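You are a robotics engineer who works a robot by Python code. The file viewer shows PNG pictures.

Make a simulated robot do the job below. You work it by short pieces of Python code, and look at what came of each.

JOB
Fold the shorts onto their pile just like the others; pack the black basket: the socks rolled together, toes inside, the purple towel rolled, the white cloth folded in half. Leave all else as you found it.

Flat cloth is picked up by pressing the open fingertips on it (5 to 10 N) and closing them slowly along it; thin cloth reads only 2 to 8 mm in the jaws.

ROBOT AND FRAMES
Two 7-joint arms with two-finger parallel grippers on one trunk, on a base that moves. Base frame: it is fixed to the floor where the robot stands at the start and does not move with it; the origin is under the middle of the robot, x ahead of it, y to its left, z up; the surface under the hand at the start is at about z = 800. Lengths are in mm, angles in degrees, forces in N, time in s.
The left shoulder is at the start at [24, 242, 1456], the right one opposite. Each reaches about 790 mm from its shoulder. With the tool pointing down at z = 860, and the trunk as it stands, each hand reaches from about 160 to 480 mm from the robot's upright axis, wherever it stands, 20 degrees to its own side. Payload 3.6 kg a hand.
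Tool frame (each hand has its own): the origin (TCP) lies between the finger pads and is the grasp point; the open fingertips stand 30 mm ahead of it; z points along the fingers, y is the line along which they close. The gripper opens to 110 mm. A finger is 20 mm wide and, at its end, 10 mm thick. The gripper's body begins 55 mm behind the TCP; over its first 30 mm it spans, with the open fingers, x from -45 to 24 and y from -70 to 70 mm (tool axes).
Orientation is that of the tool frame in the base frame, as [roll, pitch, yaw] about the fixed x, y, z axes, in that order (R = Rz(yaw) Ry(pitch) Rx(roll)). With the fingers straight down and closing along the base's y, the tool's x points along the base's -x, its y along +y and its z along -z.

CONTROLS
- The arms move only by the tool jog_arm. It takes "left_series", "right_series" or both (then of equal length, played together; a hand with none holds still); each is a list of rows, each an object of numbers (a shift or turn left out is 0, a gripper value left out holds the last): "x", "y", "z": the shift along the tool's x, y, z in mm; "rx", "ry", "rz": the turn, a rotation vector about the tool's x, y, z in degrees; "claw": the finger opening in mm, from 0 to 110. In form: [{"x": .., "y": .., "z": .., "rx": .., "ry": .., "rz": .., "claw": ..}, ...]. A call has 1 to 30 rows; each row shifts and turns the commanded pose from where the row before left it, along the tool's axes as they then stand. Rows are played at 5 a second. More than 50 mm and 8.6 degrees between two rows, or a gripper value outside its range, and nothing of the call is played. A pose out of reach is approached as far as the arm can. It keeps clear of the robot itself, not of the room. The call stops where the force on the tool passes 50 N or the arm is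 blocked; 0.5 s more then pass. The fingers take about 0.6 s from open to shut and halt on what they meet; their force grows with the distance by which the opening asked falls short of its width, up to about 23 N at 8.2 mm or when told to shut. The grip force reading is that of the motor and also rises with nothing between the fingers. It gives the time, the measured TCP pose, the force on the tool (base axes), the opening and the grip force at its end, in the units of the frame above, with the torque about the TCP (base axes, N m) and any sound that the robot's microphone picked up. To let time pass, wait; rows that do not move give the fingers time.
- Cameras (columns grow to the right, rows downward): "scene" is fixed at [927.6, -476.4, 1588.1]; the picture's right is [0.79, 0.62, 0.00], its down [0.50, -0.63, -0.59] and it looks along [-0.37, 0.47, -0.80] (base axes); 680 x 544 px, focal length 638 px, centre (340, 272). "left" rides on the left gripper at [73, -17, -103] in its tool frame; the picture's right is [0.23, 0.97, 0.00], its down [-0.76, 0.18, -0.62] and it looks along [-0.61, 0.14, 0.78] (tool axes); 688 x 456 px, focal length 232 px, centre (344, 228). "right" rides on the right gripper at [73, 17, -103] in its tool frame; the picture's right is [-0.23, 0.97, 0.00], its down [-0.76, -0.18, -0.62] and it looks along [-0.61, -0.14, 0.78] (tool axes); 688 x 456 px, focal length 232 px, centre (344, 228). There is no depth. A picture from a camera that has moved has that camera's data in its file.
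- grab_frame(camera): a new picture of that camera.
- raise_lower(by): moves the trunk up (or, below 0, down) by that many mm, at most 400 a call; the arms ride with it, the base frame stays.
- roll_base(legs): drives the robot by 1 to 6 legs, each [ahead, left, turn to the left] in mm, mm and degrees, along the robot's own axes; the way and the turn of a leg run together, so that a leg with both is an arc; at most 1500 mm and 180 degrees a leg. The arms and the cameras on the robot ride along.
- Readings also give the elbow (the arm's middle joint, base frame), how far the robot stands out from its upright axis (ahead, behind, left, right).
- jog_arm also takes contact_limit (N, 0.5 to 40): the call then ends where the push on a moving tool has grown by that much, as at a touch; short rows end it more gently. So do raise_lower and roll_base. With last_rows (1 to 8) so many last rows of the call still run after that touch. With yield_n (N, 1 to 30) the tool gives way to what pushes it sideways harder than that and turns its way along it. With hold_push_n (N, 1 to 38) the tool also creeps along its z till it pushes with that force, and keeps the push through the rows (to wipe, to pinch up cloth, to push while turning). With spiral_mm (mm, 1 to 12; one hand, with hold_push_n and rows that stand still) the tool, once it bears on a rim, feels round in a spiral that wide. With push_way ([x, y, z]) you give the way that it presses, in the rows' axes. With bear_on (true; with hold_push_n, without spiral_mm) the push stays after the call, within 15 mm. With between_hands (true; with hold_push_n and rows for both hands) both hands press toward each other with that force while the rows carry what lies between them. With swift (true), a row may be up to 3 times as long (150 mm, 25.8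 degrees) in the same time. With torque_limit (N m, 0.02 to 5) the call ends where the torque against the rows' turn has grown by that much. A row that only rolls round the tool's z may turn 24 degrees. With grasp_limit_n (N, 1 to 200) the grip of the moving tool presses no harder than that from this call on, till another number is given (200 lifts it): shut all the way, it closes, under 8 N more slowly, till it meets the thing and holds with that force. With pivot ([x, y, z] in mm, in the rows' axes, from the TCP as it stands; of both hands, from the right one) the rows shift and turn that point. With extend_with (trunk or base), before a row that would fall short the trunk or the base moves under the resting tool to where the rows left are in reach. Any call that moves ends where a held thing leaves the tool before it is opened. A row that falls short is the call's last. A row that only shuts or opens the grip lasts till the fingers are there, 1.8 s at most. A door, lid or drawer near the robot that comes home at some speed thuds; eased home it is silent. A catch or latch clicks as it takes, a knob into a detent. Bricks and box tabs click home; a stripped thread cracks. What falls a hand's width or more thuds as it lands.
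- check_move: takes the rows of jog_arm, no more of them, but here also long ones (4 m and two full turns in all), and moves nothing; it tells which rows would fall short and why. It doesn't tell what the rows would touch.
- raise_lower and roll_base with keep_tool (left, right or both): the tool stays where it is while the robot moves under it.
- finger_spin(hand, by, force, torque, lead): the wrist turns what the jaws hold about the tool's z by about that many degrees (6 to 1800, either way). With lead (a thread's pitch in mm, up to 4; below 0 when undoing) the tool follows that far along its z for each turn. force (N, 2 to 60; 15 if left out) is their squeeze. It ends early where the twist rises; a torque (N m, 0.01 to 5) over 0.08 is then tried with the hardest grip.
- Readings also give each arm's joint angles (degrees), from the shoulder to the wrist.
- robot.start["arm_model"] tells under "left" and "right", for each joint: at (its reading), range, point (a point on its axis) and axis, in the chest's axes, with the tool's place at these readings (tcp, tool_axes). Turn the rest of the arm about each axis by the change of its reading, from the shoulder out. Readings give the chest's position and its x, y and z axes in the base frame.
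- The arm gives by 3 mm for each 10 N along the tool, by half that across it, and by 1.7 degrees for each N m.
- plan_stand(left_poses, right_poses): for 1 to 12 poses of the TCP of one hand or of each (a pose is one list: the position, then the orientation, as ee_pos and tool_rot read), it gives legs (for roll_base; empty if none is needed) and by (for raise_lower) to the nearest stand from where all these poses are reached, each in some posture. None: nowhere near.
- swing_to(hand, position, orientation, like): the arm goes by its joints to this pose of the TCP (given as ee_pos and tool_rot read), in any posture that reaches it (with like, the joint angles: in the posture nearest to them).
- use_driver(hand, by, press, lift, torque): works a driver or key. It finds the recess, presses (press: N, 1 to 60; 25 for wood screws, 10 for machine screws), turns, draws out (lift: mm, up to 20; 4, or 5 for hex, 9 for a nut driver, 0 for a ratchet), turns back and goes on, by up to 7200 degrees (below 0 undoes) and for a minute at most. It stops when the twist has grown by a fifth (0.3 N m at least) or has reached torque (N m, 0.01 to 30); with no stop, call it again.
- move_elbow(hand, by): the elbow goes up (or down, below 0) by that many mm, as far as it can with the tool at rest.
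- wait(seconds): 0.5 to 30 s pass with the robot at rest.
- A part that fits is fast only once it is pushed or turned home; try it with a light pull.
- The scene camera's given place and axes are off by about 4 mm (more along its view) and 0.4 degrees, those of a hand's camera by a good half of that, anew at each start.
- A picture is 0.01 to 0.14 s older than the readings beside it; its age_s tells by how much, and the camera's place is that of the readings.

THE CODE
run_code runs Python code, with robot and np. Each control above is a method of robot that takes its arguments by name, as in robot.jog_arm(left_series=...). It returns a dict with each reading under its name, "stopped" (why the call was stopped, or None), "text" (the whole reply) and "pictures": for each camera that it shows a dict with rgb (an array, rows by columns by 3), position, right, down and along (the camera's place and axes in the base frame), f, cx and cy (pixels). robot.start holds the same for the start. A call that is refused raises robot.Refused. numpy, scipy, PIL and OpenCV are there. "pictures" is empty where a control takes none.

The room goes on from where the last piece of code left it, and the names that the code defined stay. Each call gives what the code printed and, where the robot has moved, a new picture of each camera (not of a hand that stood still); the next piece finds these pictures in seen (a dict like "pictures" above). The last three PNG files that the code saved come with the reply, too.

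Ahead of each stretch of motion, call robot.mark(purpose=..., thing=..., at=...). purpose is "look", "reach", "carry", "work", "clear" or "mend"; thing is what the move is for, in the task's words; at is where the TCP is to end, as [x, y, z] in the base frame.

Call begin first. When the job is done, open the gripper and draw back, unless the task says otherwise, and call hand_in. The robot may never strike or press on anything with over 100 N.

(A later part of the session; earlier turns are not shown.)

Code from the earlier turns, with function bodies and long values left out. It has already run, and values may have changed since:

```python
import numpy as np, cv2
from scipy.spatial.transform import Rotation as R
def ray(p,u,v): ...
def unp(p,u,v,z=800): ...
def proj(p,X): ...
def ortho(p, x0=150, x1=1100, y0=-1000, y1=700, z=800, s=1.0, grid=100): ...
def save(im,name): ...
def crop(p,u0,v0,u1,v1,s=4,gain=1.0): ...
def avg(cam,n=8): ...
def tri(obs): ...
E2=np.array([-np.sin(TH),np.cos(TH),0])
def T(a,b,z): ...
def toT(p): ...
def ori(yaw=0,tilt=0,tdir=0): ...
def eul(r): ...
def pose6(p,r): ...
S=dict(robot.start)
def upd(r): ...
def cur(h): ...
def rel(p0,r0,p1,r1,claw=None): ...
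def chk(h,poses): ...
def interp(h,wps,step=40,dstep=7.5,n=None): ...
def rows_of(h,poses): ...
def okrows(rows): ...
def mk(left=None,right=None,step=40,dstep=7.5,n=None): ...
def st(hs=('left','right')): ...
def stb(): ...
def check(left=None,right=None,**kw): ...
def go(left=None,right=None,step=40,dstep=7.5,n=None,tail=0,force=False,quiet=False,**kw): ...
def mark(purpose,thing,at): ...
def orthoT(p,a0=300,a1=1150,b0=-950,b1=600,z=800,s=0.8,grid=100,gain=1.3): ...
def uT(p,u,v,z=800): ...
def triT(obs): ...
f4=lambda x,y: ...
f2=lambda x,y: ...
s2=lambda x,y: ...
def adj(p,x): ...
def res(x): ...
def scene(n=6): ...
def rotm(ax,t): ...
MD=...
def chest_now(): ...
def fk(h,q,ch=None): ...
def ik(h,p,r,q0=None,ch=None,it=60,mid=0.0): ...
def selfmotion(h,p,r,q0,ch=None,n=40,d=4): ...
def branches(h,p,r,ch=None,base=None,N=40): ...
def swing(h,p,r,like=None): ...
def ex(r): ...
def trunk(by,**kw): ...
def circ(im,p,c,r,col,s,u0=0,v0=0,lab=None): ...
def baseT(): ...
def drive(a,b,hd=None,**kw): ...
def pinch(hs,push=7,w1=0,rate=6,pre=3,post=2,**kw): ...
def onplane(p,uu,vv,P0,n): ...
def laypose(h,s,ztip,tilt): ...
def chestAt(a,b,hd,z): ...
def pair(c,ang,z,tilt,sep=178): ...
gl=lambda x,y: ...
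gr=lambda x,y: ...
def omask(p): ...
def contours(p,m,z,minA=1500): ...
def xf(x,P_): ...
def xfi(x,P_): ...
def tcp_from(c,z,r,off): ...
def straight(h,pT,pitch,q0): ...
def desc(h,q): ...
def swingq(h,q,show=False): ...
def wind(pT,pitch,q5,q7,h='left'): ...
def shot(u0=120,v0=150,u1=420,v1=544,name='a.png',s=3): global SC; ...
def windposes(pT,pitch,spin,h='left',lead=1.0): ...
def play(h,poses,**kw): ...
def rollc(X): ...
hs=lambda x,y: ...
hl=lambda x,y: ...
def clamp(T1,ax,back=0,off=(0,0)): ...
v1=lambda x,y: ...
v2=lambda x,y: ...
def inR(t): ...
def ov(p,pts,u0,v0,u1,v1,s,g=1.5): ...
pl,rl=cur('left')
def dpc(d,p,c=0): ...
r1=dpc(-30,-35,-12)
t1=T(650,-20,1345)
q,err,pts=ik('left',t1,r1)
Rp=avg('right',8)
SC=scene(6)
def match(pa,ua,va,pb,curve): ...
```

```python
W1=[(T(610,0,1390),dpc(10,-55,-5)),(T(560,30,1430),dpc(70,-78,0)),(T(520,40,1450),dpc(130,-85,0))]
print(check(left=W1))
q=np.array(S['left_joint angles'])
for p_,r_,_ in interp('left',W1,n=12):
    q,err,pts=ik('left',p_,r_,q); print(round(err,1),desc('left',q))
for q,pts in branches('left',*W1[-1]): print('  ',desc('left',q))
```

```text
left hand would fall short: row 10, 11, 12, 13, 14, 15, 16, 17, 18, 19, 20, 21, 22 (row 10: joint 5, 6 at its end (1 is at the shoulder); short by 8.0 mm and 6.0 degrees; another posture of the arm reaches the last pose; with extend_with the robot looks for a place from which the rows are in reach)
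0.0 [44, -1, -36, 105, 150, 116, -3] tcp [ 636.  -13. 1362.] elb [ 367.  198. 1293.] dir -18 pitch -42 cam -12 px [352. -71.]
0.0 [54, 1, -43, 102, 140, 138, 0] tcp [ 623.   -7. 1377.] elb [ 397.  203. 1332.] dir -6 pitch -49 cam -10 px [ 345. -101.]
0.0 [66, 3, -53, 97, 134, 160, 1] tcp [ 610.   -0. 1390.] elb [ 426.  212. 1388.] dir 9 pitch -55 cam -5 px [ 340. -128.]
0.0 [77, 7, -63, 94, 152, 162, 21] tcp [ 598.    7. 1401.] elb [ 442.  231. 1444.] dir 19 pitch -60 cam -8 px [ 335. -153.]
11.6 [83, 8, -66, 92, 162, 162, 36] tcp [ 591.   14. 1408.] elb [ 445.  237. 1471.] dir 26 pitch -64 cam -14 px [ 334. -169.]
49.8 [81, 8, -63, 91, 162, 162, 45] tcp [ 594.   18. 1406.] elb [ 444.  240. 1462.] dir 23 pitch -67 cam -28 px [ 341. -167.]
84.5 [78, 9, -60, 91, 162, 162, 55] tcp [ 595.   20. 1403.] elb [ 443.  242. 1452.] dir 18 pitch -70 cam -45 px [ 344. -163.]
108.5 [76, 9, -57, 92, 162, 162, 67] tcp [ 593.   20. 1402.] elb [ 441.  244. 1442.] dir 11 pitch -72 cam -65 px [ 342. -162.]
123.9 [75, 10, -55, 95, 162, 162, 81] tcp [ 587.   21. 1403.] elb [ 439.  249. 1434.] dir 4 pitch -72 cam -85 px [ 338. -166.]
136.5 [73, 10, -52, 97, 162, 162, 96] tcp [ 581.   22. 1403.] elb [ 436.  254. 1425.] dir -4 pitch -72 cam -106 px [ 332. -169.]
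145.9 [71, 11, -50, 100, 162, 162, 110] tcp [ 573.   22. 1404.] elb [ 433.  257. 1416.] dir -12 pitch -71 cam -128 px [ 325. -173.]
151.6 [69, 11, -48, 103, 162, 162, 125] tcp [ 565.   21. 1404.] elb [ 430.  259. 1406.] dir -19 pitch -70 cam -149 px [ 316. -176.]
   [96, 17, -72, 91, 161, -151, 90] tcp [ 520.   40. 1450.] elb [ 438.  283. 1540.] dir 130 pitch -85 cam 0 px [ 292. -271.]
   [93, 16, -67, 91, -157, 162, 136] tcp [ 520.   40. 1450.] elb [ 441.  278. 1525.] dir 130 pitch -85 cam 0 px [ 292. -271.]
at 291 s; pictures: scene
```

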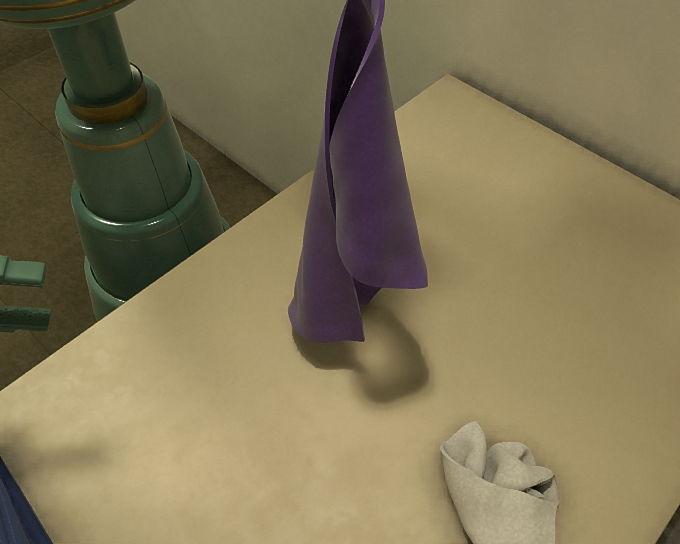

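```python
W1=[(T(520,10,1420),dpc(-95,-30,-8))]
W2=[(T(520,150,1330),dpc(-50,-30,-45)),(T(560,320,1150),dpc(-10,-40,-90))]
W3=[(T(400,330,850),dpc(0,-45,-90))]
print(check(left=W1)); print(check(left=W1+W2))
q=np.array(S['left_joint angles'])
for p_,r_,_ in interp('left',W1+W2,n=16):
    q,err,pts=ik('left',p_,r_,q); print(round(err,1),desc('left',q))
for w in (W1[-1],W2[-1]):
    for q,pts in branches('left',*w): print('  ',desc('left',q))
for q,pts in branches('right',T(505,-55,965),dpc(85,-25,0)): print('R ',desc('right',q))
for q,pts in branches('right',T(560,-120,1150),dpc(10,-40,-90)): print('R2 ',desc('right',q))
```

```text
left hand would fall short: row 3, 4, 5, 6, 7, 8, 9 (row 3: the arm would meet the robot's body; short by 15.0 mm and 7.0 degrees; another posture of the arm reaches the last pose; with extend_with the robot looks for a place from which the rows are in reach)
left hand would fall short: row 4, 5, 6, 7, 8, 9, 10, 11, 12, 13, 14, 15, 24, 25, 26, 27 (row 4: the arm would meet the robot's body; short by 16.0 mm and 6.0 degrees; another posture of the arm reaches the last pose; with extend_with the robot looks for a place from which the rows are in reach)
0.1 [32, -12, -16, 111, 162, 111, -39] tcp [ 612.  -21. 1372.] elb [ 317.  146. 1258.] dir -43 pitch -34 cam -12 px [322. -93.]
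0.1 [32, -17, -9, 116, 161, 128, -60] tcp [ 578.  -18. 1393.] elb [ 315.  126. 1264.] dir -56 pitch -32 cam -11 px [ 291. -140.]
0.0 [34, -17, -4, 117, 162, 144, -78] tcp [ 549.  -12. 1408.] elb [ 325.  127. 1271.] dir -69 pitch -31 cam -10 px [ 270. -177.]
0.0 [37, -15, -1, 114, 162, 160, -96] tcp [ 529.   -2. 1417.] elb [ 339.  141. 1278.] dir -82 pitch -31 cam -9 px [ 261. -201.]
46.8 [37, -16, 0, 111, 162, 162, -106] tcp [ 528.   -7. 1411.] elb [ 337.  137. 1278.] dir -86 pitch -29 cam -4 px [ 256. -191.]
31.0 [34, -15, 3, 116, 162, 162, -97] tcp [ 524.   15. 1410.] elb [ 328.  142. 1268.] dir -81 pitch -28 cam -12 px [ 275. -197.]
13.3 [31, -13, 7, 121, 162, 162, -88] tcp [ 521.   46. 1400.] elb [ 315.  153. 1255.] dir -76 pitch -27 cam -21 px [ 301. -193.]
0.0 [27, -12, 11, 125, 161, 162, -81] tcp [ 518.   79. 1383.] elb [ 299.  161. 1241.] dir -70 pitch -27 cam -29 px [ 328. -180.]
0.0 [23, -14, 16, 129, 156, 160, -76] tcp [ 519.  110. 1361.] elb [ 278.  154. 1231.] dir -61 pitch -28 cam -36 px [ 352. -160.]
0.1 [20, -17, 22, 132, 151, 158, -72] tcp [ 520.  140. 1338.] elb [ 262.  141. 1226.] dir -53 pitch -29 cam -43 px [ 374. -140.]
0.0 [18, -21, 28, 133, 150, 152, -66] tcp [ 522.  169. 1314.] elb [ 250.  121. 1228.] dir -45 pitch -30 cam -50 px [ 394. -122.]
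0.2 [15, -21, 32, 132, 160, 138, -48] tcp [ 526.  198. 1288.] elb [ 233.  123. 1221.] dir -38 pitch -30 cam -58 px [ 413. -101.]
6.6 [14, -21, 35, 129, 162, 129, -36] tcp [ 533.  228. 1259.] elb [ 228.  124. 1218.] dir -31 pitch -33 cam -67 px [433. -80.]
13.8 [15, -21, 39, 125, 162, 121, -24] tcp [ 541.  260. 1228.] elb [ 229.  125. 1218.] dir -25 pitch -36 cam -75 px [452. -58.]
16.4 [16, -21, 43, 119, 162, 111, -13] tcp [ 551.  291. 1193.] elb [ 235.  127. 1220.] dir -18 pitch -39 cam -83 px [470. -34.]
13.5 [18, -21, 48, 112, 162, 101, -1] tcp [ 562.  322. 1153.] elb [ 246.  128. 1223.] dir -11 pitch -43 cam -91 px [486. -10.]
   [47, 18, -25, 107, -125, 109, -58] tcp [ 520.   10. 1420.] elb [ 371.  307. 1316.] dir -95 pitch -30 cam -8 px [ 265. -213.]
   [69, 40, -60, 107, 132, -70, 170] tcp [ 520.   10. 1420.] elb [ 378.  400. 1423.] dir -95 pitch -30 cam -8 px [ 265. -213.]
   [124, 34, -133, 107, -162, -39, 104] tcp [ 520.   10. 1420.] elb [ 369.  379. 1636.] dir -95 pitch -30 cam -8 px [ 265. -213.]
   [45, 13, -20, 107, 125, -117, -164] tcp [ 520.   10. 1420.] elb [ 369.  283. 1304.] dir -95 pitch -30 cam -8 px [ 265. -213.]
   [-1, 54, -20, 112, 38, -47, -47] tcp [ 560.  320. 1150.] elb [ 157.  467. 1310.] dir -10 pitch -40 cam -90 px [484.  -7.]
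R  [19, 4, -22, 43, 108, -74, 88] tcp [505. -55. 965.] elb [ 260. -274. 1215.] dir 85 pitch -25 cam 0 px [247. 220.]
R  [20, 5, -25, 43, -109, 72, -133] tcp [505. -55. 965.] elb [ 262. -279. 1216.] dir 85 pitch -25 cam 0 px [247. 220.]
R  [45, 16, -109, 43, -160, -49, 52] tcp [505. -55. 965.] elb [ 343. -322. 1275.] dir 85 pitch -25 cam -0 px [247. 220.]
R2  [2, 4, -26, 112, 11, -76, 129] tcp [ 560. -120. 1150.] elb [ 170. -272. 1190.] dir 10 pitch -40 cam -90 px [214. 160.]
R2  [6, 11, -33, 112, 149, 78, -84] tcp [ 560. -120. 1150.] elb [ 189. -307. 1196.] dir 10 pitch -40 cam -90 px [214. 160.]
R2  [44, 35, -81, 112, 24, -82, -170] tcp [ 560. -120. 1150.] elb [ 325. -418. 1307.] dir 10 pitch -40 cam -90 px [214. 159.]
at 291 s; pictures: scene
```

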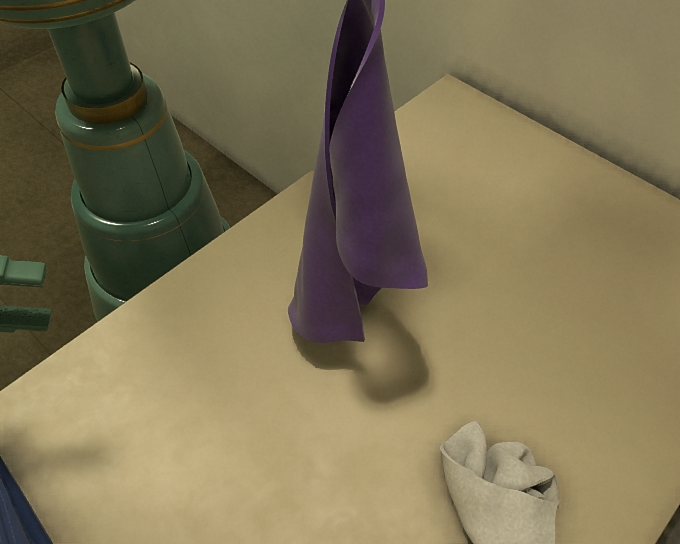

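```python
q0=np.array(S['left_joint angles']); print(q0)
for tgt in [(T(520,10,1420),dpc(-90,-25,-15)),(T(540,20,1420),dpc(-85,-15,-10))]:
    q1,err,_=ik('left',*tgt,q0=[45,13,-20,107,125,-117,-164]); print(err,q1.round())
    for f in np.linspace(0,1,9): print('   ',desc('left',q0+(q1-q0)*f))
print(MD['left']['A'].round(2), MD['left']['at'])
```

```text
[ 37.5  -1.1 -29.6 104.  164.   97.   -8.8]
0.01619180051206206 [  40.   12.  -17.  111.  119. -112. -158.]
    [38, -1, -30, 104, 164, 97, -9] tcp [ 650.  -19. 1345.] elb [ 343.  200. 1268.] dir -30 pitch -35 cam -12 px [358. -40.]
    [38, 1, -28, 105, 158, 71, -27] tcp [ 696.   18. 1424.] elb [ 345.  209. 1270.] dir -18 pitch -10 cam 27 px [ 454. -154.]
    [38, 2, -26, 106, 153, 45, -46] tcp [ 698.   44. 1511.] elb [ 346.  219. 1271.] dir -15 pitch 15 cam 63 px [ 511. -345.]
    [39, 4, -25, 107, 147, 19, -65] tcp [ 662.   49. 1584.] elb [ 348.  229. 1273.] dir -22 pitch 37 cam 104 px [ 491. -561.]
    [39, 6, -23, 108, 142, -7, -84] tcp [ 604.   33. 1621.] elb [ 349.  239. 1275.] dir -47 pitch 51 cam 161 px [ 388. -698.]
    [39, 7, -22, 108, 136, -33, -102] tcp [ 547.    5. 1615.] elb [ 351.  249. 1277.] dir -80 pitch 45 cam -135 px [ 263. -673.]
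    [40, 9, -20, 109, 131, -59, -121] tcp [ 509.  -19. 1568.] elb [ 352.  259. 1279.] dir -95 pitch 25 cam -87 px [ 193. -525.]
    [40, 11, -19, 110, 125, -86, -140] tcp [ 500.  -21. 1496.] elb [ 352.  269. 1282.] dir -96 pitch 1 cam -50 px [ 200. -349.]
    [40, 12, -17, 111, 119, -112, -158] tcp [ 520.   10. 1420.] elb [ 353.  278. 1285.] dir -90 pitch -25 cam -15 px [ 265. -213.]
0.05695968311961405 [  34.    6.   -8.  110.  115. -109. -170.]
    [38, -1, -30, 104, 164, 97, -9] tcp [ 650.  -19. 1345.] elb [ 343.  200. 1268.] dir -30 pitch -35 cam -12 px [358. -40.]
    [37, 0, -27, 105, 158, 71, -29] tcp [ 697.   22. 1420.] elb [ 342.  206. 1267.] dir -17 pitch -11 cam 27 px [ 458. -147.]
    [37, 1, -24, 106, 152, 46, -49] tcp [ 702.   55. 1502.] elb [ 340.  212. 1266.] dir -12 pitch 13 cam 63 px [ 525. -322.]
    [36, 2, -22, 106, 146, 20, -69] tcp [ 672.   69. 1571.] elb [ 339.  218. 1264.] dir -16 pitch 36 cam 103 px [ 525. -519.]
    [36, 3, -19, 107, 140, -6, -89] tcp [ 622.   59. 1610.] elb [ 338.  225. 1263.] dir -36 pitch 51 cam 158 px [ 448. -651.]
    [35, 3, -16, 108, 134, -32, -110] tcp [ 571.   34. 1609.] elb [ 336.  231. 1262.] dir -69 pitch 50 cam -136 px [ 338. -648.]
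    [35, 4, -13, 109, 127, -57, -130] tcp [ 537.    7. 1568.] elb [ 334.  237. 1261.] dir -86 pitch 33 cam -84 px [ 260. -524.]
    [34, 5, -11, 109, 121, -83, -150] tcp [ 527.   -2. 1500.] elb [ 332.  243. 1260.] dir -90 pitch 10 cam -45 px [ 248. -354.]
    [34, 6, -8, 110, 115, -109, -170] tcp [ 540.   20. 1420.] elb [ 331.  250. 1259.] dir -85 pitch -15 cam -10 px [ 292. -209.]
[[ 0.   -1.    0.  ]
 [ 0.95  0.    0.32]
 [-0.32  0.1   0.94]
 [-0.42 -0.91 -0.04]
 [-0.86  0.41 -0.31]
 [-0.85 -0.19  0.5 ]
 [-0.01 -0.    1.  ]] [  18.78   -5.99  -23.96   88.33   54.37 -137.58   77.53]
at 291 s; pictures: none, as the robot has not moved
```

```python
for d_,p_,c_,t_ in [(-40,0,50,(560,-60,1400)),(-50,10,55,(560,-60,1420)),(-55,15,60,(540,-60,1430)),(-35,0,60,(560,-40,1400)),(-70,10,55,(540,-40,1420)),(-45,5,50,(560,-90,1400))]:
    W=[(T(*t_),dpc(d_,p_,c_))]
    q=np.array(S['left_joint angles']); em=0
    for p1,r1,_ in interp('left',W,n=10):
        q,err,pts=ik('left',p1,r1,q); em=max(em,err)
    print((d_,p_,c_),check(left=W)[:110],round(em,1),desc('left',q))
```

```text
(-40, 0, 50) every row is in reach 0.3 [35, 19, -53, 123, 162, 53, -22] tcp [ 560.  -60. 1400.] elb [ 322.  300. 1264.] dir -40 pitch 0 cam 50 px [ 230. -142.]
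(-50, 10, 55) left hand would fall short: row 5, 6, 7, 8, 9, 10, 11, 12 (row 5: the arm would meet the robot's body; short b 17.0 [45, 28, -62, 119, 156, 30, 3] tcp [ 560.  -60. 1420.] elb [ 345.  345. 1307.] dir -50 pitch 10 cam 55 px [ 227. -174.]
(-55, 15, 60) left hand would fall short: row 5, 6, 7, 8, 9, 10, 11, 12, 13 (row 5: the arm would meet the robot's body; sho 10.6 [42, 29, -60, 121, 152, 21, 5] tcp [ 540.  -60. 1430.] elb [ 334.  348. 1297.] dir -55 pitch 15 cam 60 px [ 206. -199.]
(-35, 0, 60) every row is in reach 0.1 [32, 19, -51, 126, 156, 57, -34] tcp [ 560.  -40. 1400.] elb [ 309.  300. 1254.] dir -35 pitch 0 cam 60 px [ 252. -149.]
(-70, 10, 55) left hand would fall short: row 3, 4, 5, 6, 7, 8, 9, 10, 11, 12, 13 (row 3: the arm would meet the robot's bod 155.8 [19, -21, -22, 135, 162, 107, -107] tcp [ 509.  -52. 1446.] elb [ 250.   98. 1237.] dir -48 pitch -14 cam 56 px [ 184. -243.]
(-45, 5, 50) every row is in reach 0.8 [51, 24, -72, 118, 148, 46, 9] tcp [ 560.  -90. 1400.] elb [ 369.  320. 1320.] dir -45 pitch 5 cam 50 px [ 197. -130.]
at 291 s; pictures: scene
```

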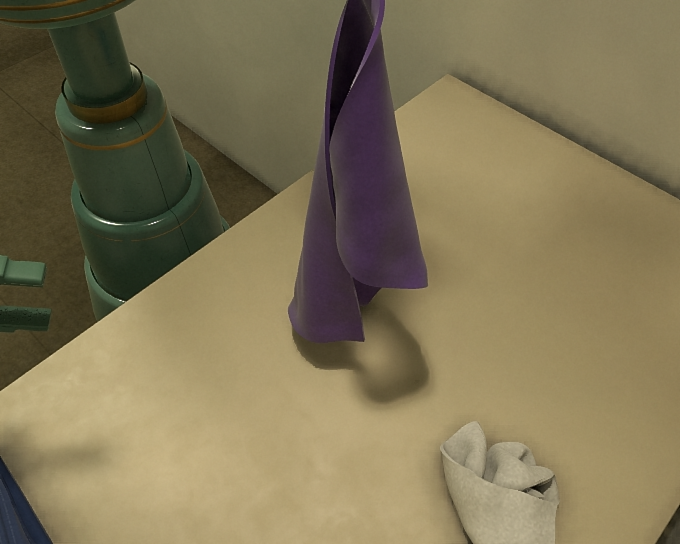

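```python
t1=T(550,-65,1410); r1=dpc(-43,3,52)
mark('carry','purple towel',t1)
go(left=[(t1,r1)],step=20,dstep=6,tail=2)
r=upd(robot.wait(seconds=2))
Rp=avg('right',6); SC=scene(4)
save(crop(Rp,150,0,600,300,3,1.7),'R.png')
```

```text
["left joints allow a turn about the tool's z of: [240.0, -190.0]"]
left T [ 550.   -66.1 1410. ] z [ 0.73 -0.68  0.05] y [-0.39 -0.48 -0.78] w 3.0 g 23.1 F [ 0.4 -0.5 -0.6] q [36, 20, -54, 124, 162, 48, -22] elb [ 322.  303. 1265.]
at 296 s; pictures: scene, left, R.png
```

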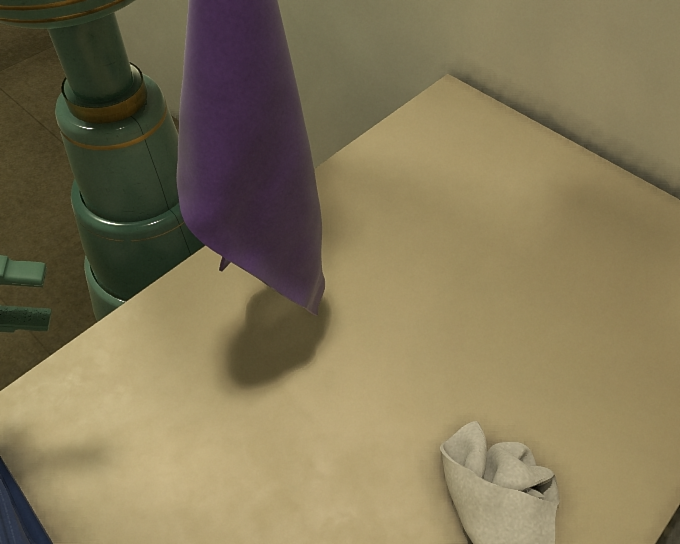

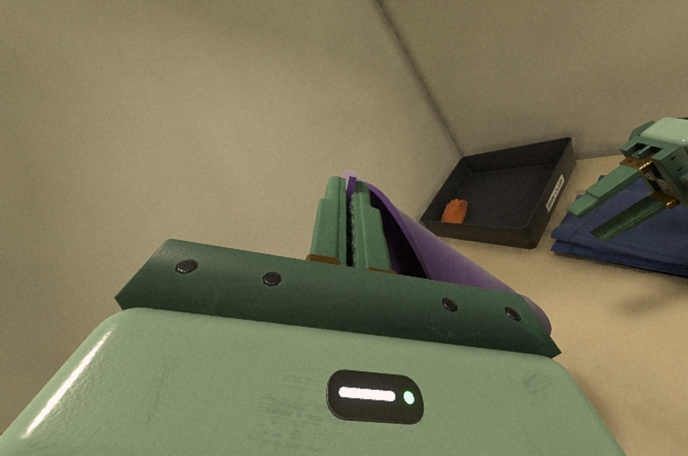

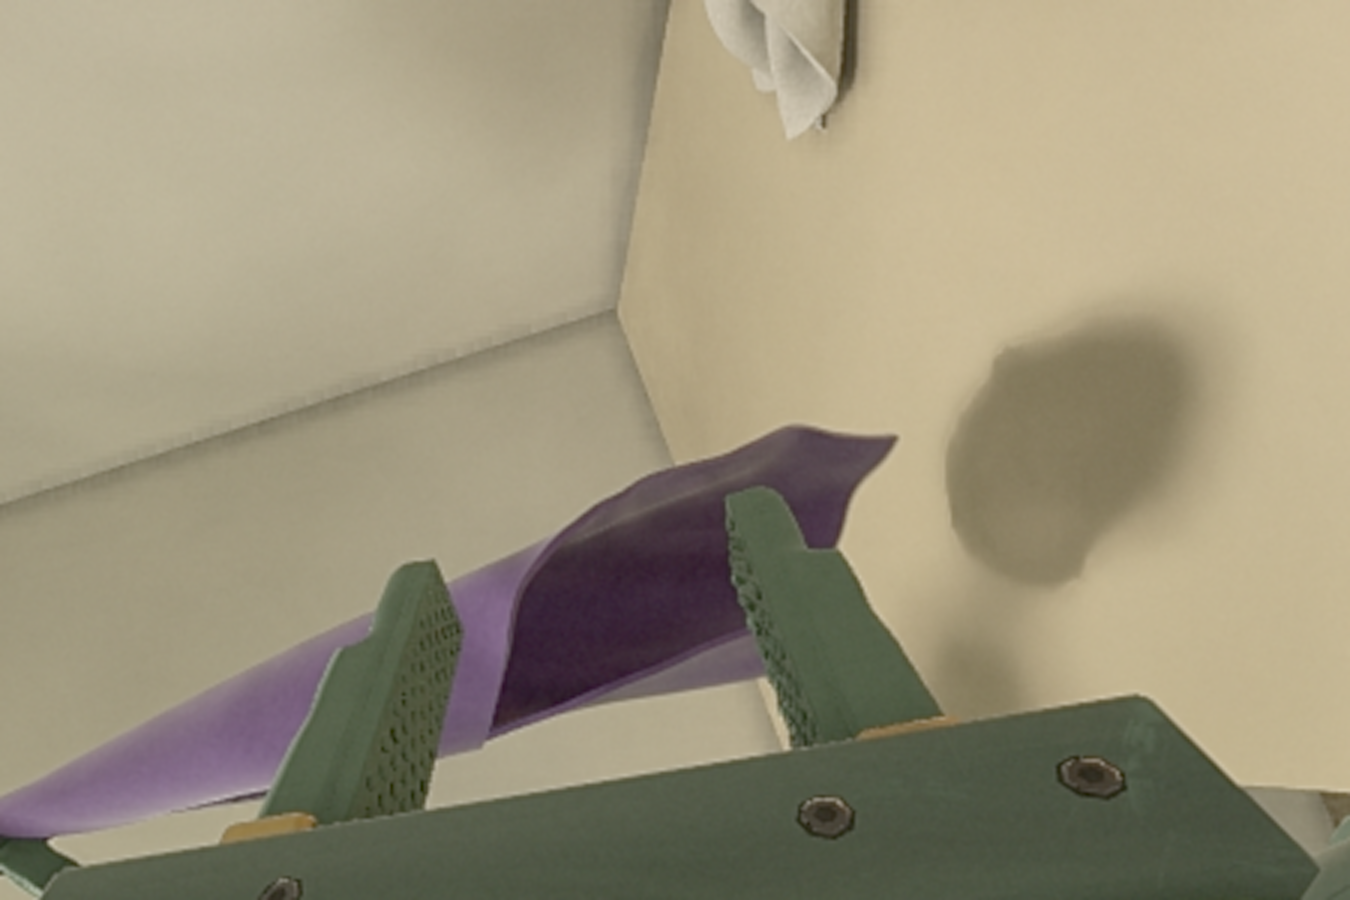

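```python
Rp=avg('right',12); SC=scene(6)
save(crop(Rp,200,170,420,300,6,1.9),'R.png'); save(crop(SC,160,130,350,330,5,1.7),'S.png')
print('C2',triT([(Rp,449,145),(SC,317,314)]))
for b_ in (-80,-40,0,40): 
    X=onplane(Rp,310,249,T(0,b_,0),E2); print(b_,toT(X).round())
```

```text
C2 (array([627.2, -49. , 863.2]), [[-0.7, 1.4], [0.2, 2.0]])
-80 [ 532.  -80. 1169.]
-40 [ 532.  -40. 1173.]
0 [ 533.   -0. 1177.]
40 [ 533.   40. 1181.]
at 299 s; pictures: R.png, S.png
```

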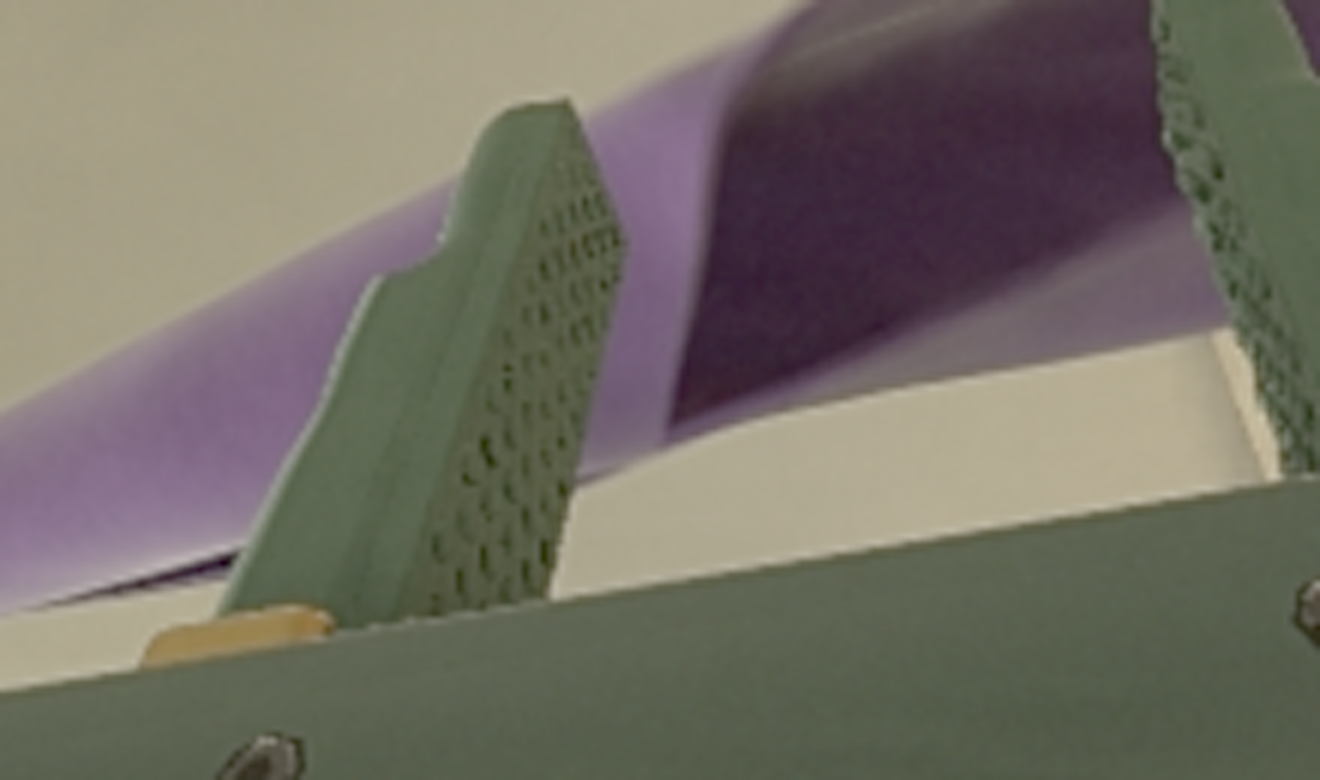

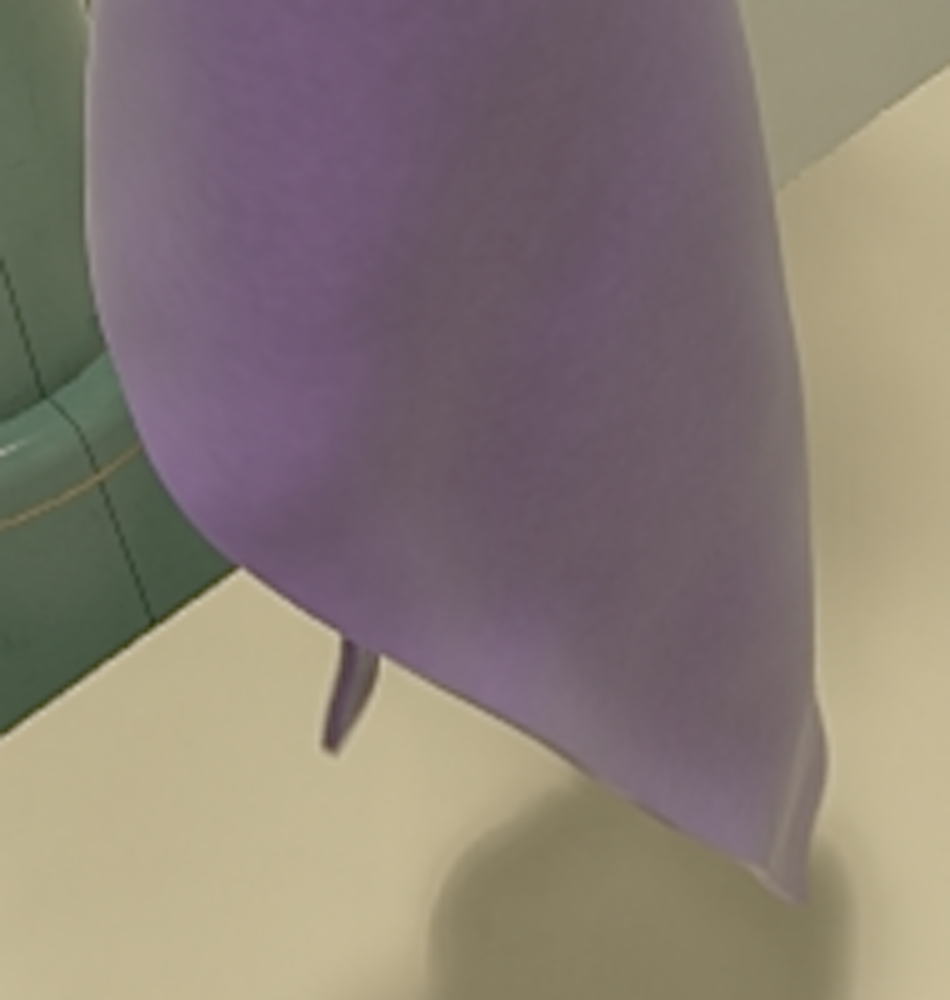

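```python
r=robot.check_move(right_series=[{'x':0}]); 
print({k:v for k,v in S.items() if 'stand' in k or 'trunk' in k})
def best(h,p,r_,ch,q7pref,N=14):
    out=[]
    rs=np.random.RandomState(1)
    for k in range(N):
        q0=np.array([rs.uniform(0,60),rs.uniform(10,70),rs.uniform(-60,10),rs.uniform(30,100),rs.uniform(60,150),rs.uniform(-140,-50),q7pref])
        q,err,pts=ik(h,p,r_,q0,ch,it=80)
        if err<1 and q[5]<0: out.append((q,pts))
    return out
def show(h,p,r_,ch,q7=140):
    o=best(h,p,r_,ch,q7)
    if not o: print('   ',h,'none'); return
    o.sort(key=lambda x:x[0][1])
    for q,pts in (o[0],o[len(o)//2],o[-1]): print('   ',h,np.round(q).astype(int).tolist(),'elb',toT(pts[3]).round(),'wr',toT(pts[5]).round())
for hd,bb in ((90,50),(70,80),(55,120)):
    ch=chestAt(245,bb,hd,1260); print('hd',hd,bb)
    show('left',T(435,340,822),dpc(0,-30,0),ch); show('right',T(655,340,822),dpc(180,-30,0),ch)
ch=chestAt(245,60,0,1255); print('theta0')
show('left',T(790,170,822),dpc(-80,-30,0),ch); show('right',T(790,-50,822),dpc(80,-30,0),ch)
ch=chestAt(150,60,0,1290); print('theta0 near')
show('left',T(520,170,822),dpc(-90,-30,0),ch); show('right',T(520,-50,822),dpc(90,-30,0),ch)
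```

```text
{'trunk travel left (down, up)': [-615.0, 148.0], 'stands out': [470.0, 280.0, 400.0, 520.0]}
hd 90 50
    left [-2, -21, -27, 82, 58, -74, 121] elb [127.  94. 971.] wr [270. 340. 917.]
    left [10, -5, -49, 82, 65, -56, 134] elb [ 52. 153. 953.] wr [270. 340. 917.]
    left [34, 6, -82, 82, 66, -29, 154] elb [  1. 259. 985.] wr [270. 340. 917.]
    right [0, 34, 21, 68, 139, -139, 116] elb [ 668.  109. 1003.] wr [819. 340. 917.]
    right [-3, 55, -12, 68, 152, -103, 90] elb [ 739.  110. 1072.] wr [819. 340. 917.]
    right [4, 63, -32, 68, 162, -93, 80] elb [ 759.  128. 1105.] wr [819. 340. 917.]
hd 70 80
    left [-16, -21, -14, 100, 55, -72, 119] elb [121. 100. 980.] wr [270. 340. 917.]
    left [-3, 6, -40, 100, 52, -48, 144] elb [ 19. 199. 946.] wr [270. 340. 917.]
    left [11, 17, -59, 100, 41, -35, 167] elb [-10. 280. 955.] wr [270. 340. 917.]
    right [24, 26, -2, 57, 134, -144, 119] elb [ 659.  114. 1002.] wr [819. 340. 917.]
    right [27, 38, -27, 57, 142, -121, 103] elb [ 702.  102. 1033.] wr [819. 340. 917.]
    right [37, 46, -55, 57, 154, -105, 91] elb [ 733.  109. 1068.] wr [819. 340. 917.]
hd 55 120
    left [-29, -21, -10, 110, 54, -61, 115] elb [  96.  125. 1002.] wr [270. 340. 917.]
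    left [-17, 8, -33, 110, 38, -39, 149] elb [  3. 239. 962.] wr [270. 340. 917.]
    left [-11, 15, -42, 110, 28, -34, 166] elb [-11. 287. 959.] wr [270. 340. 917.]
    right [37, 15, -11, 45, 128, -150, 117] elb [ 643.  133. 1015.] wr [819. 340. 917.]
    right [40, 24, -35, 45, 138, -131, 105] elb [ 673.  119. 1033.] wr [819. 340. 917.]
    right [48, 29, -61, 45, 151, -116, 95] elb [ 699.  118. 1058.] wr [819. 340. 917.]
theta0
    left [36, 1, 5, 49, 89, -96, 113] elb [484. 311. 998.] wr [761. 332. 917.]
    left [37, 12, -21, 49, 107, -81, 111] elb [ 487.  357. 1006.] wr [761. 332. 917.]
    left [45, 23, -53, 49, 132, -64, 102] elb [ 506.  400. 1037.] wr [761. 332. 917.]
    right [36, 1, 5, 49, 89, -96, 112] elb [ 485. -191.  998.] wr [ 761. -212.  917.]
    right [37, 12, -21, 49, 107, -81, 111] elb [ 487. -237. 1007.] wr [ 761. -212.  917.]
    right [45, 23, -53, 49, 132, -64, 102] elb [ 506. -280. 1037.] wr [ 761. -212.  917.]
theta0 near
    left [6, 1, 5, 82, 96, -111, 118] elb [238. 308. 978.] wr [520. 335. 917.]
    left [10, 23, -24, 82, 109, -81, 112] elb [ 254.  412. 1001.] wr [520. 335. 917.]
    left [25, 39, -58, 82, 127, -54, 99] elb [ 308.  477. 1053.] wr [520. 335. 917.]
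    right [6, 1, 5, 82, 96, -111, 118] elb [ 238. -188.  978.] wr [ 520. -214.  917.]
    right [10, 23, -24, 82, 109, -81, 112] elb [ 254. -292. 1001.] wr [ 520. -214.  917.]
    right [25, 39, -58, 82, 127, -54, 99] elb [ 308. -357. 1053.] wr [ 520. -214.  917.]
at 301 s; pictures: scene
```

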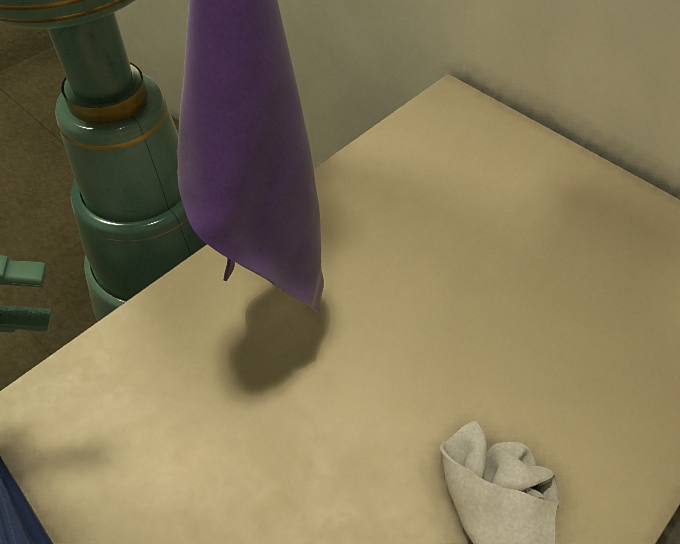

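```python
SC=scene(4); Rp=avg('right',6)
pl,rl=cur('left'); C1=pl+rl.apply([8,0,12])
for z_ in (940,955,970):
    X=uT(SC,226,280,z_); X=np.array([X[0],X[1],z_]); print(X.round(),np.linalg.norm(T(*X)-C1).round(),np.round(proj(Rp,T(*X))[:2]))
for d_ in (100,115,130):
    print(d_); show('right',T(560,-85,965),dpc(d_,-25,0),chest_now(),110)
save(crop(Rp,300,140,460,260,7,1.9),'R.png'); save(crop(SC,190,220,270,300,8,1.7),'S.png')
```

```text
[ 544. -126.  940.] 478.0 [447. 191.]
[ 554. -132.  955.] 464.0 [438. 187.]
[ 564. -138.  970.] 449.0 [428. 183.]
100
    right none
115
    right none
130
    right none
at 301 s; pictures: R.png, S.png
```

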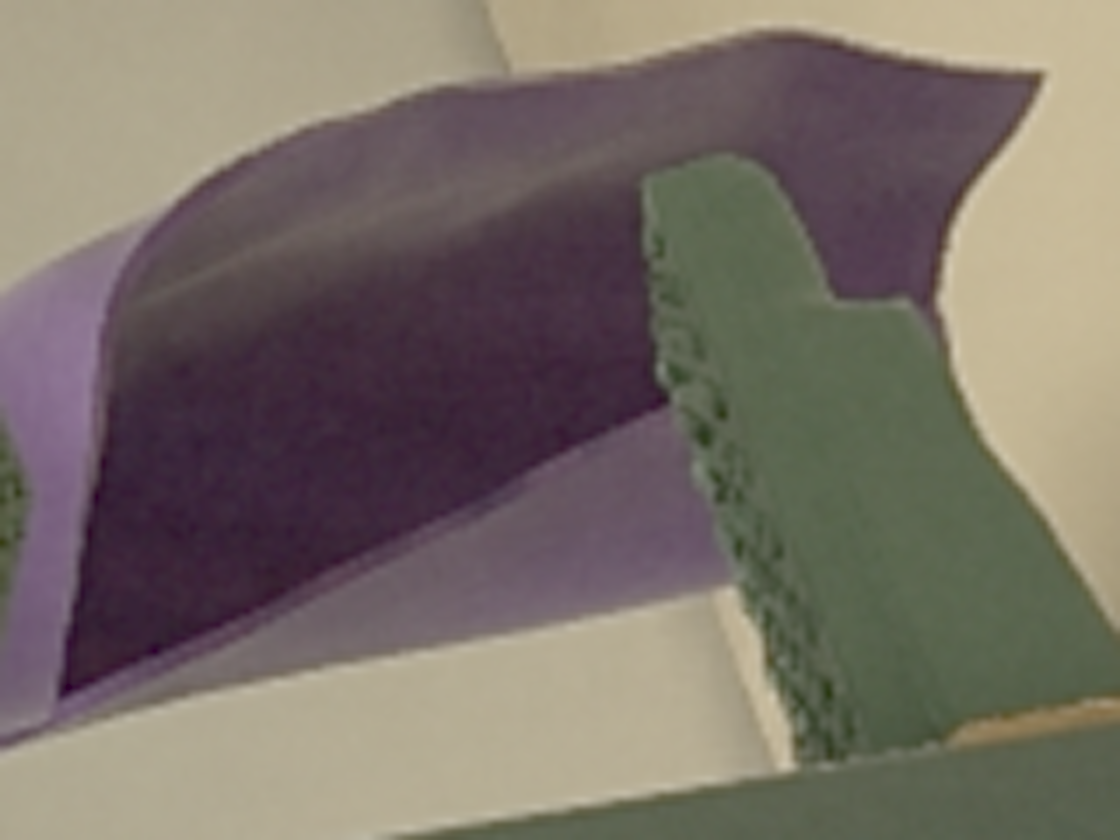

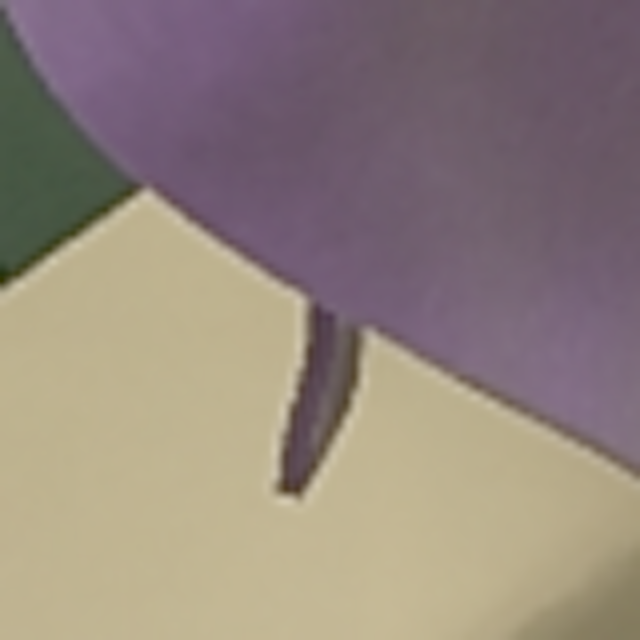

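```python
for d_,p_,c_,t_ in [(-45,25,60,(540,-60,1540)),(-50,30,60,(530,-60,1550)),(-55,30,60,(520,-80,1550))]:
    W=[(T(*t_),dpc(d_,p_,c_))]
    q=np.array(S['left_joint angles']); em=0
    for p1,r1,_ in interp('left',W,n=10):
        q,err,pts=ik('left',p1,r1,q); em=max(em,err)
    print((d_,p_,c_),check(left=W)[:110],round(em,1),desc('left',q))
for d_ in (100,115):
    print(d_); show('right',T(545,-140,1105),dpc(d_,-25,0),chest_now(),110); show('right',T(545,-140,1105)-100*dpc(d_,-25,0).apply([0,0,1]),dpc(d_,-25,0),chest_now(),110)
```

```text
(-45, 25, 60) every row is in reach 0.0 [40, 14, -47, 125, 157, 37, -20] tcp [ 540.  -60. 1540.] elb [ 347.  277. 1279.] dir -45 pitch 25 cam 60 px [ 176. -438.]
(-50, 30, 60) every row is in reach 0.0 [39, 14, -46, 124, 160, 27, -16] tcp [ 530.  -60. 1550.] elb [ 342.  276. 1273.] dir -50 pitch 30 cam 60 px [ 161. -467.]
(-55, 30, 60) every row is in reach 0.0 [41, 14, -48, 123, 162, 24, -14] tcp [ 520.  -80. 1550.] elb [ 349.  272. 1280.] dir -55 pitch 30 cam 60 px [ 119. -467.]
100
    right [25, 10, -8, 62, 116, -117, 122] elb [ 290. -314. 1235.] wr [ 575. -309. 1185.]
    right [28, 19, -25, 62, 125, -103, 116] elb [ 296. -354. 1249.] wr [ 575. -310. 1185.]
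    right [42, 32, -63, 62, 148, -79, 100] elb [ 328. -406. 1301.] wr [ 575. -310. 1185.]
    right [30, 21, -9, 60, 132, -127, 128] elb [ 305. -371. 1262.] wr [ 591. -399. 1228.]
    right [33, 29, -26, 60, 139, -112, 119] elb [ 306. -405. 1282.] wr [ 591. -399. 1228.]
    right [46, 40, -61, 60, 158, -93, 103] elb [ 325. -445. 1332.] wr [ 591. -399. 1228.]
115
    right [37, 9, -14, 43, 124, -131, 118] elb [ 341. -303. 1270.] wr [ 618. -296. 1185.]
    right [40, 15, -32, 43, 134, -120, 111] elb [ 346. -328. 1281.] wr [ 618. -296. 1185.]
    right [49, 22, -66, 43, 156, -103, 99] elb [ 365. -358. 1313.] wr [ 618. -296. 1185.]
    right [53, 14, -15, 20, 132, -143, 114] elb [ 393. -330. 1339.] wr [ 656. -378. 1228.]
    right [55, 17, -36, 21, 146, -135, 110] elb [ 394. -338. 1343.] wr [ 656. -378. 1228.]
    right [57, 19, -57, 20, 162, -129, 104] elb [ 396. -343. 1350.] wr [ 656. -378. 1228.]
at 301 s; pictures: scene
```

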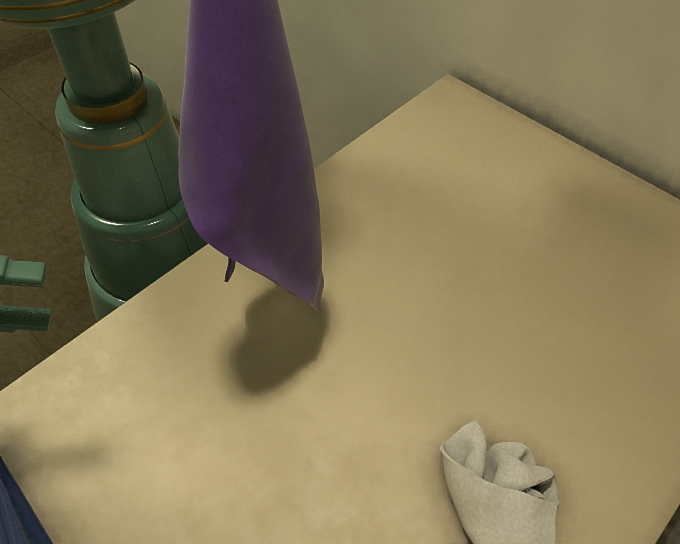

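```python
t1=T(530,-40,1530); r1=dpc(-53,28,58)
mark('carry','purple towel',t1)
go(left=[(t1,r1)],step=20,dstep=5,tail=2)
r=upd(robot.wait(seconds=1.5))
Rp=avg('right',4); SC=scene(3)
save(crop(Rp,150,80,450,300,4,1.8),'R.png')
```

```text
["left joints allow a turn about the tool's z of: [230.0, -180.0]"]
left T [ 530.4  -39.8 1530.2] z [ 0.53 -0.71  0.47] y [-0.18 -0.63 -0.75] w 3.0 g 22.7 F [-0.  -0.9 -0.9] q [45, 27, -54, 126, 144, 25, 14] elb [ 351.  340. 1310.]
at 305 s; pictures: scene, left, R.png
```

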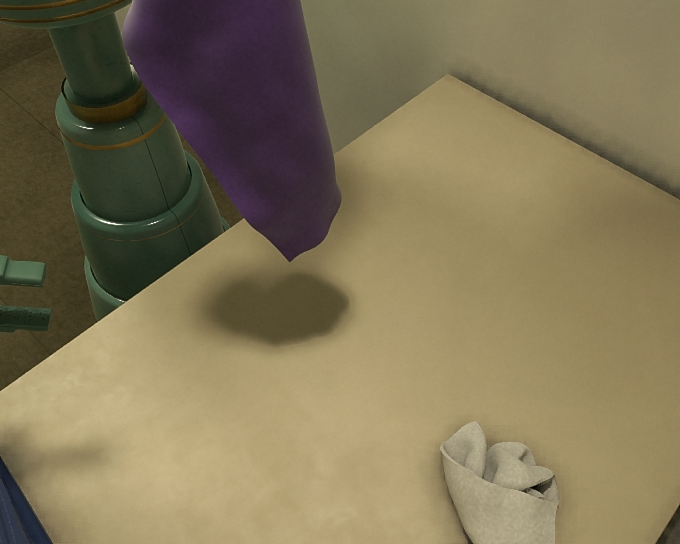

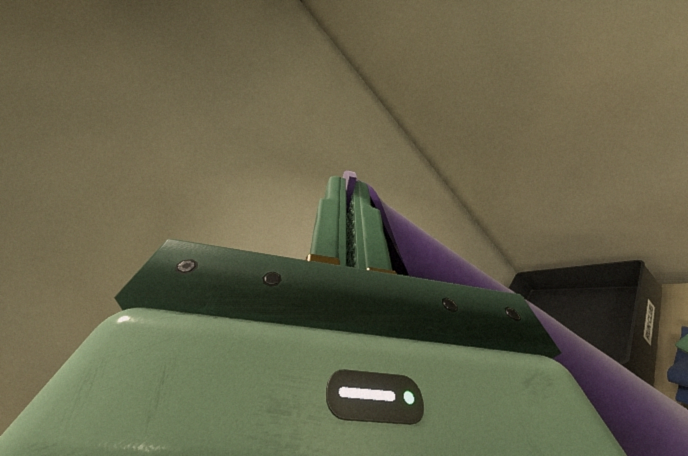

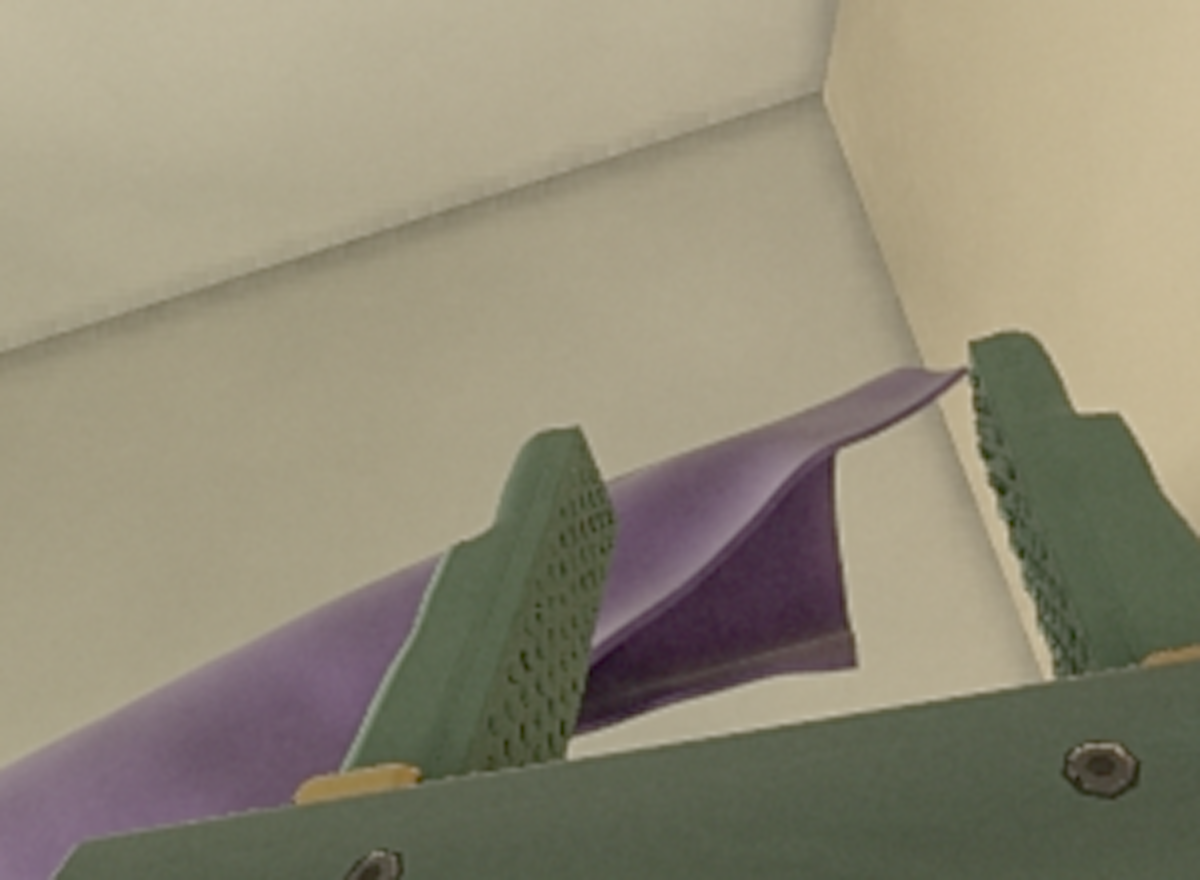

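```python
Rp0=avg('right',4); SC=scene(3)
for b_ in (-120,-80,-40): 
    X=onplane(Rp0,364,246,T(0,b_,0),E2); print(b_,toT(X).round(),np.round(proj(SC,X)[:2]))
tg=T(455,-250,1105); rg=dpc(65,-15,0)
o=best('right',tg,rg,chest_now(),110); o.sort(key=lambda x:abs(x[0][1]-25)); q1=o[0][0]
q0=np.array(S['right_joint angles'])
for f in np.linspace(0,1,7): print('   ',desc('right',q0+(q1-q0)*f))
```

```text
-120 [ 509. -120. 1088.] [193. 178.]
-80 [ 506.  -80. 1083.] [220. 163.]
-40 [ 504.  -40. 1078.] [247. 148.]
    [-4, 38, -3, 82, 134, -59, -167] tcp [ 540. -340. 1121.] elb [ 146. -453. 1252.] dir 50 pitch -15 cam 90 px [  8. 293.]
    [-5, 35, -2, 84, 132, -63, -121] tcp [ 526. -321. 1118.] elb [ 138. -442. 1245.] dir 53 pitch -15 cam 135 px [ 21. 275.]
    [-7, 33, 0, 86, 130, -66, -75] tcp [ 512. -303. 1115.] elb [ 131. -432. 1238.] dir 56 pitch -14 cam -180 px [ 32. 257.]
    [-8, 30, 1, 88, 129, -69, -28] tcp [ 498. -288. 1113.] elb [ 122. -421. 1231.] dir 59 pitch -14 cam -135 px [ 40. 242.]
    [-10, 28, 3, 90, 127, -73, 18] tcp [ 484. -274. 1110.] elb [ 114. -410. 1226.] dir 61 pitch -14 cam -90 px [ 47. 227.]
    [-11, 25, 4, 92, 125, -76, 65] tcp [ 469. -261. 1108.] elb [ 105. -399. 1221.] dir 63 pitch -15 cam -45 px [ 51. 215.]
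    [-13, 23, 6, 94, 123, -80, 111] tcp [ 455. -250. 1105.] elb [  96. -387. 1216.] dir 65 pitch -15 cam 0 px [ 55. 203.]
at 306 s; pictures: none, as the robot has not moved
```

```python
mark('reach','purple towel',tg)
swing('right',tg,rg,q1)
Rp=avg('right',6); SC=scene(3)
save(crop(Rp,220,0,520,260,4,1.8),'R.png')
```

```text
right T [ 454.7 -250.5 1105.4] z [ 0.41  0.88 -0.26] y [ 0.91 -0.42 -0.  ] w 60.1 g 0.0 F [-0.1  1.6  0.9] q [-13, 22, 6, 95, 123, -81, 112] elb [  95. -384. 1214.]
at 311 s; pictures: scene, right, R.png
```

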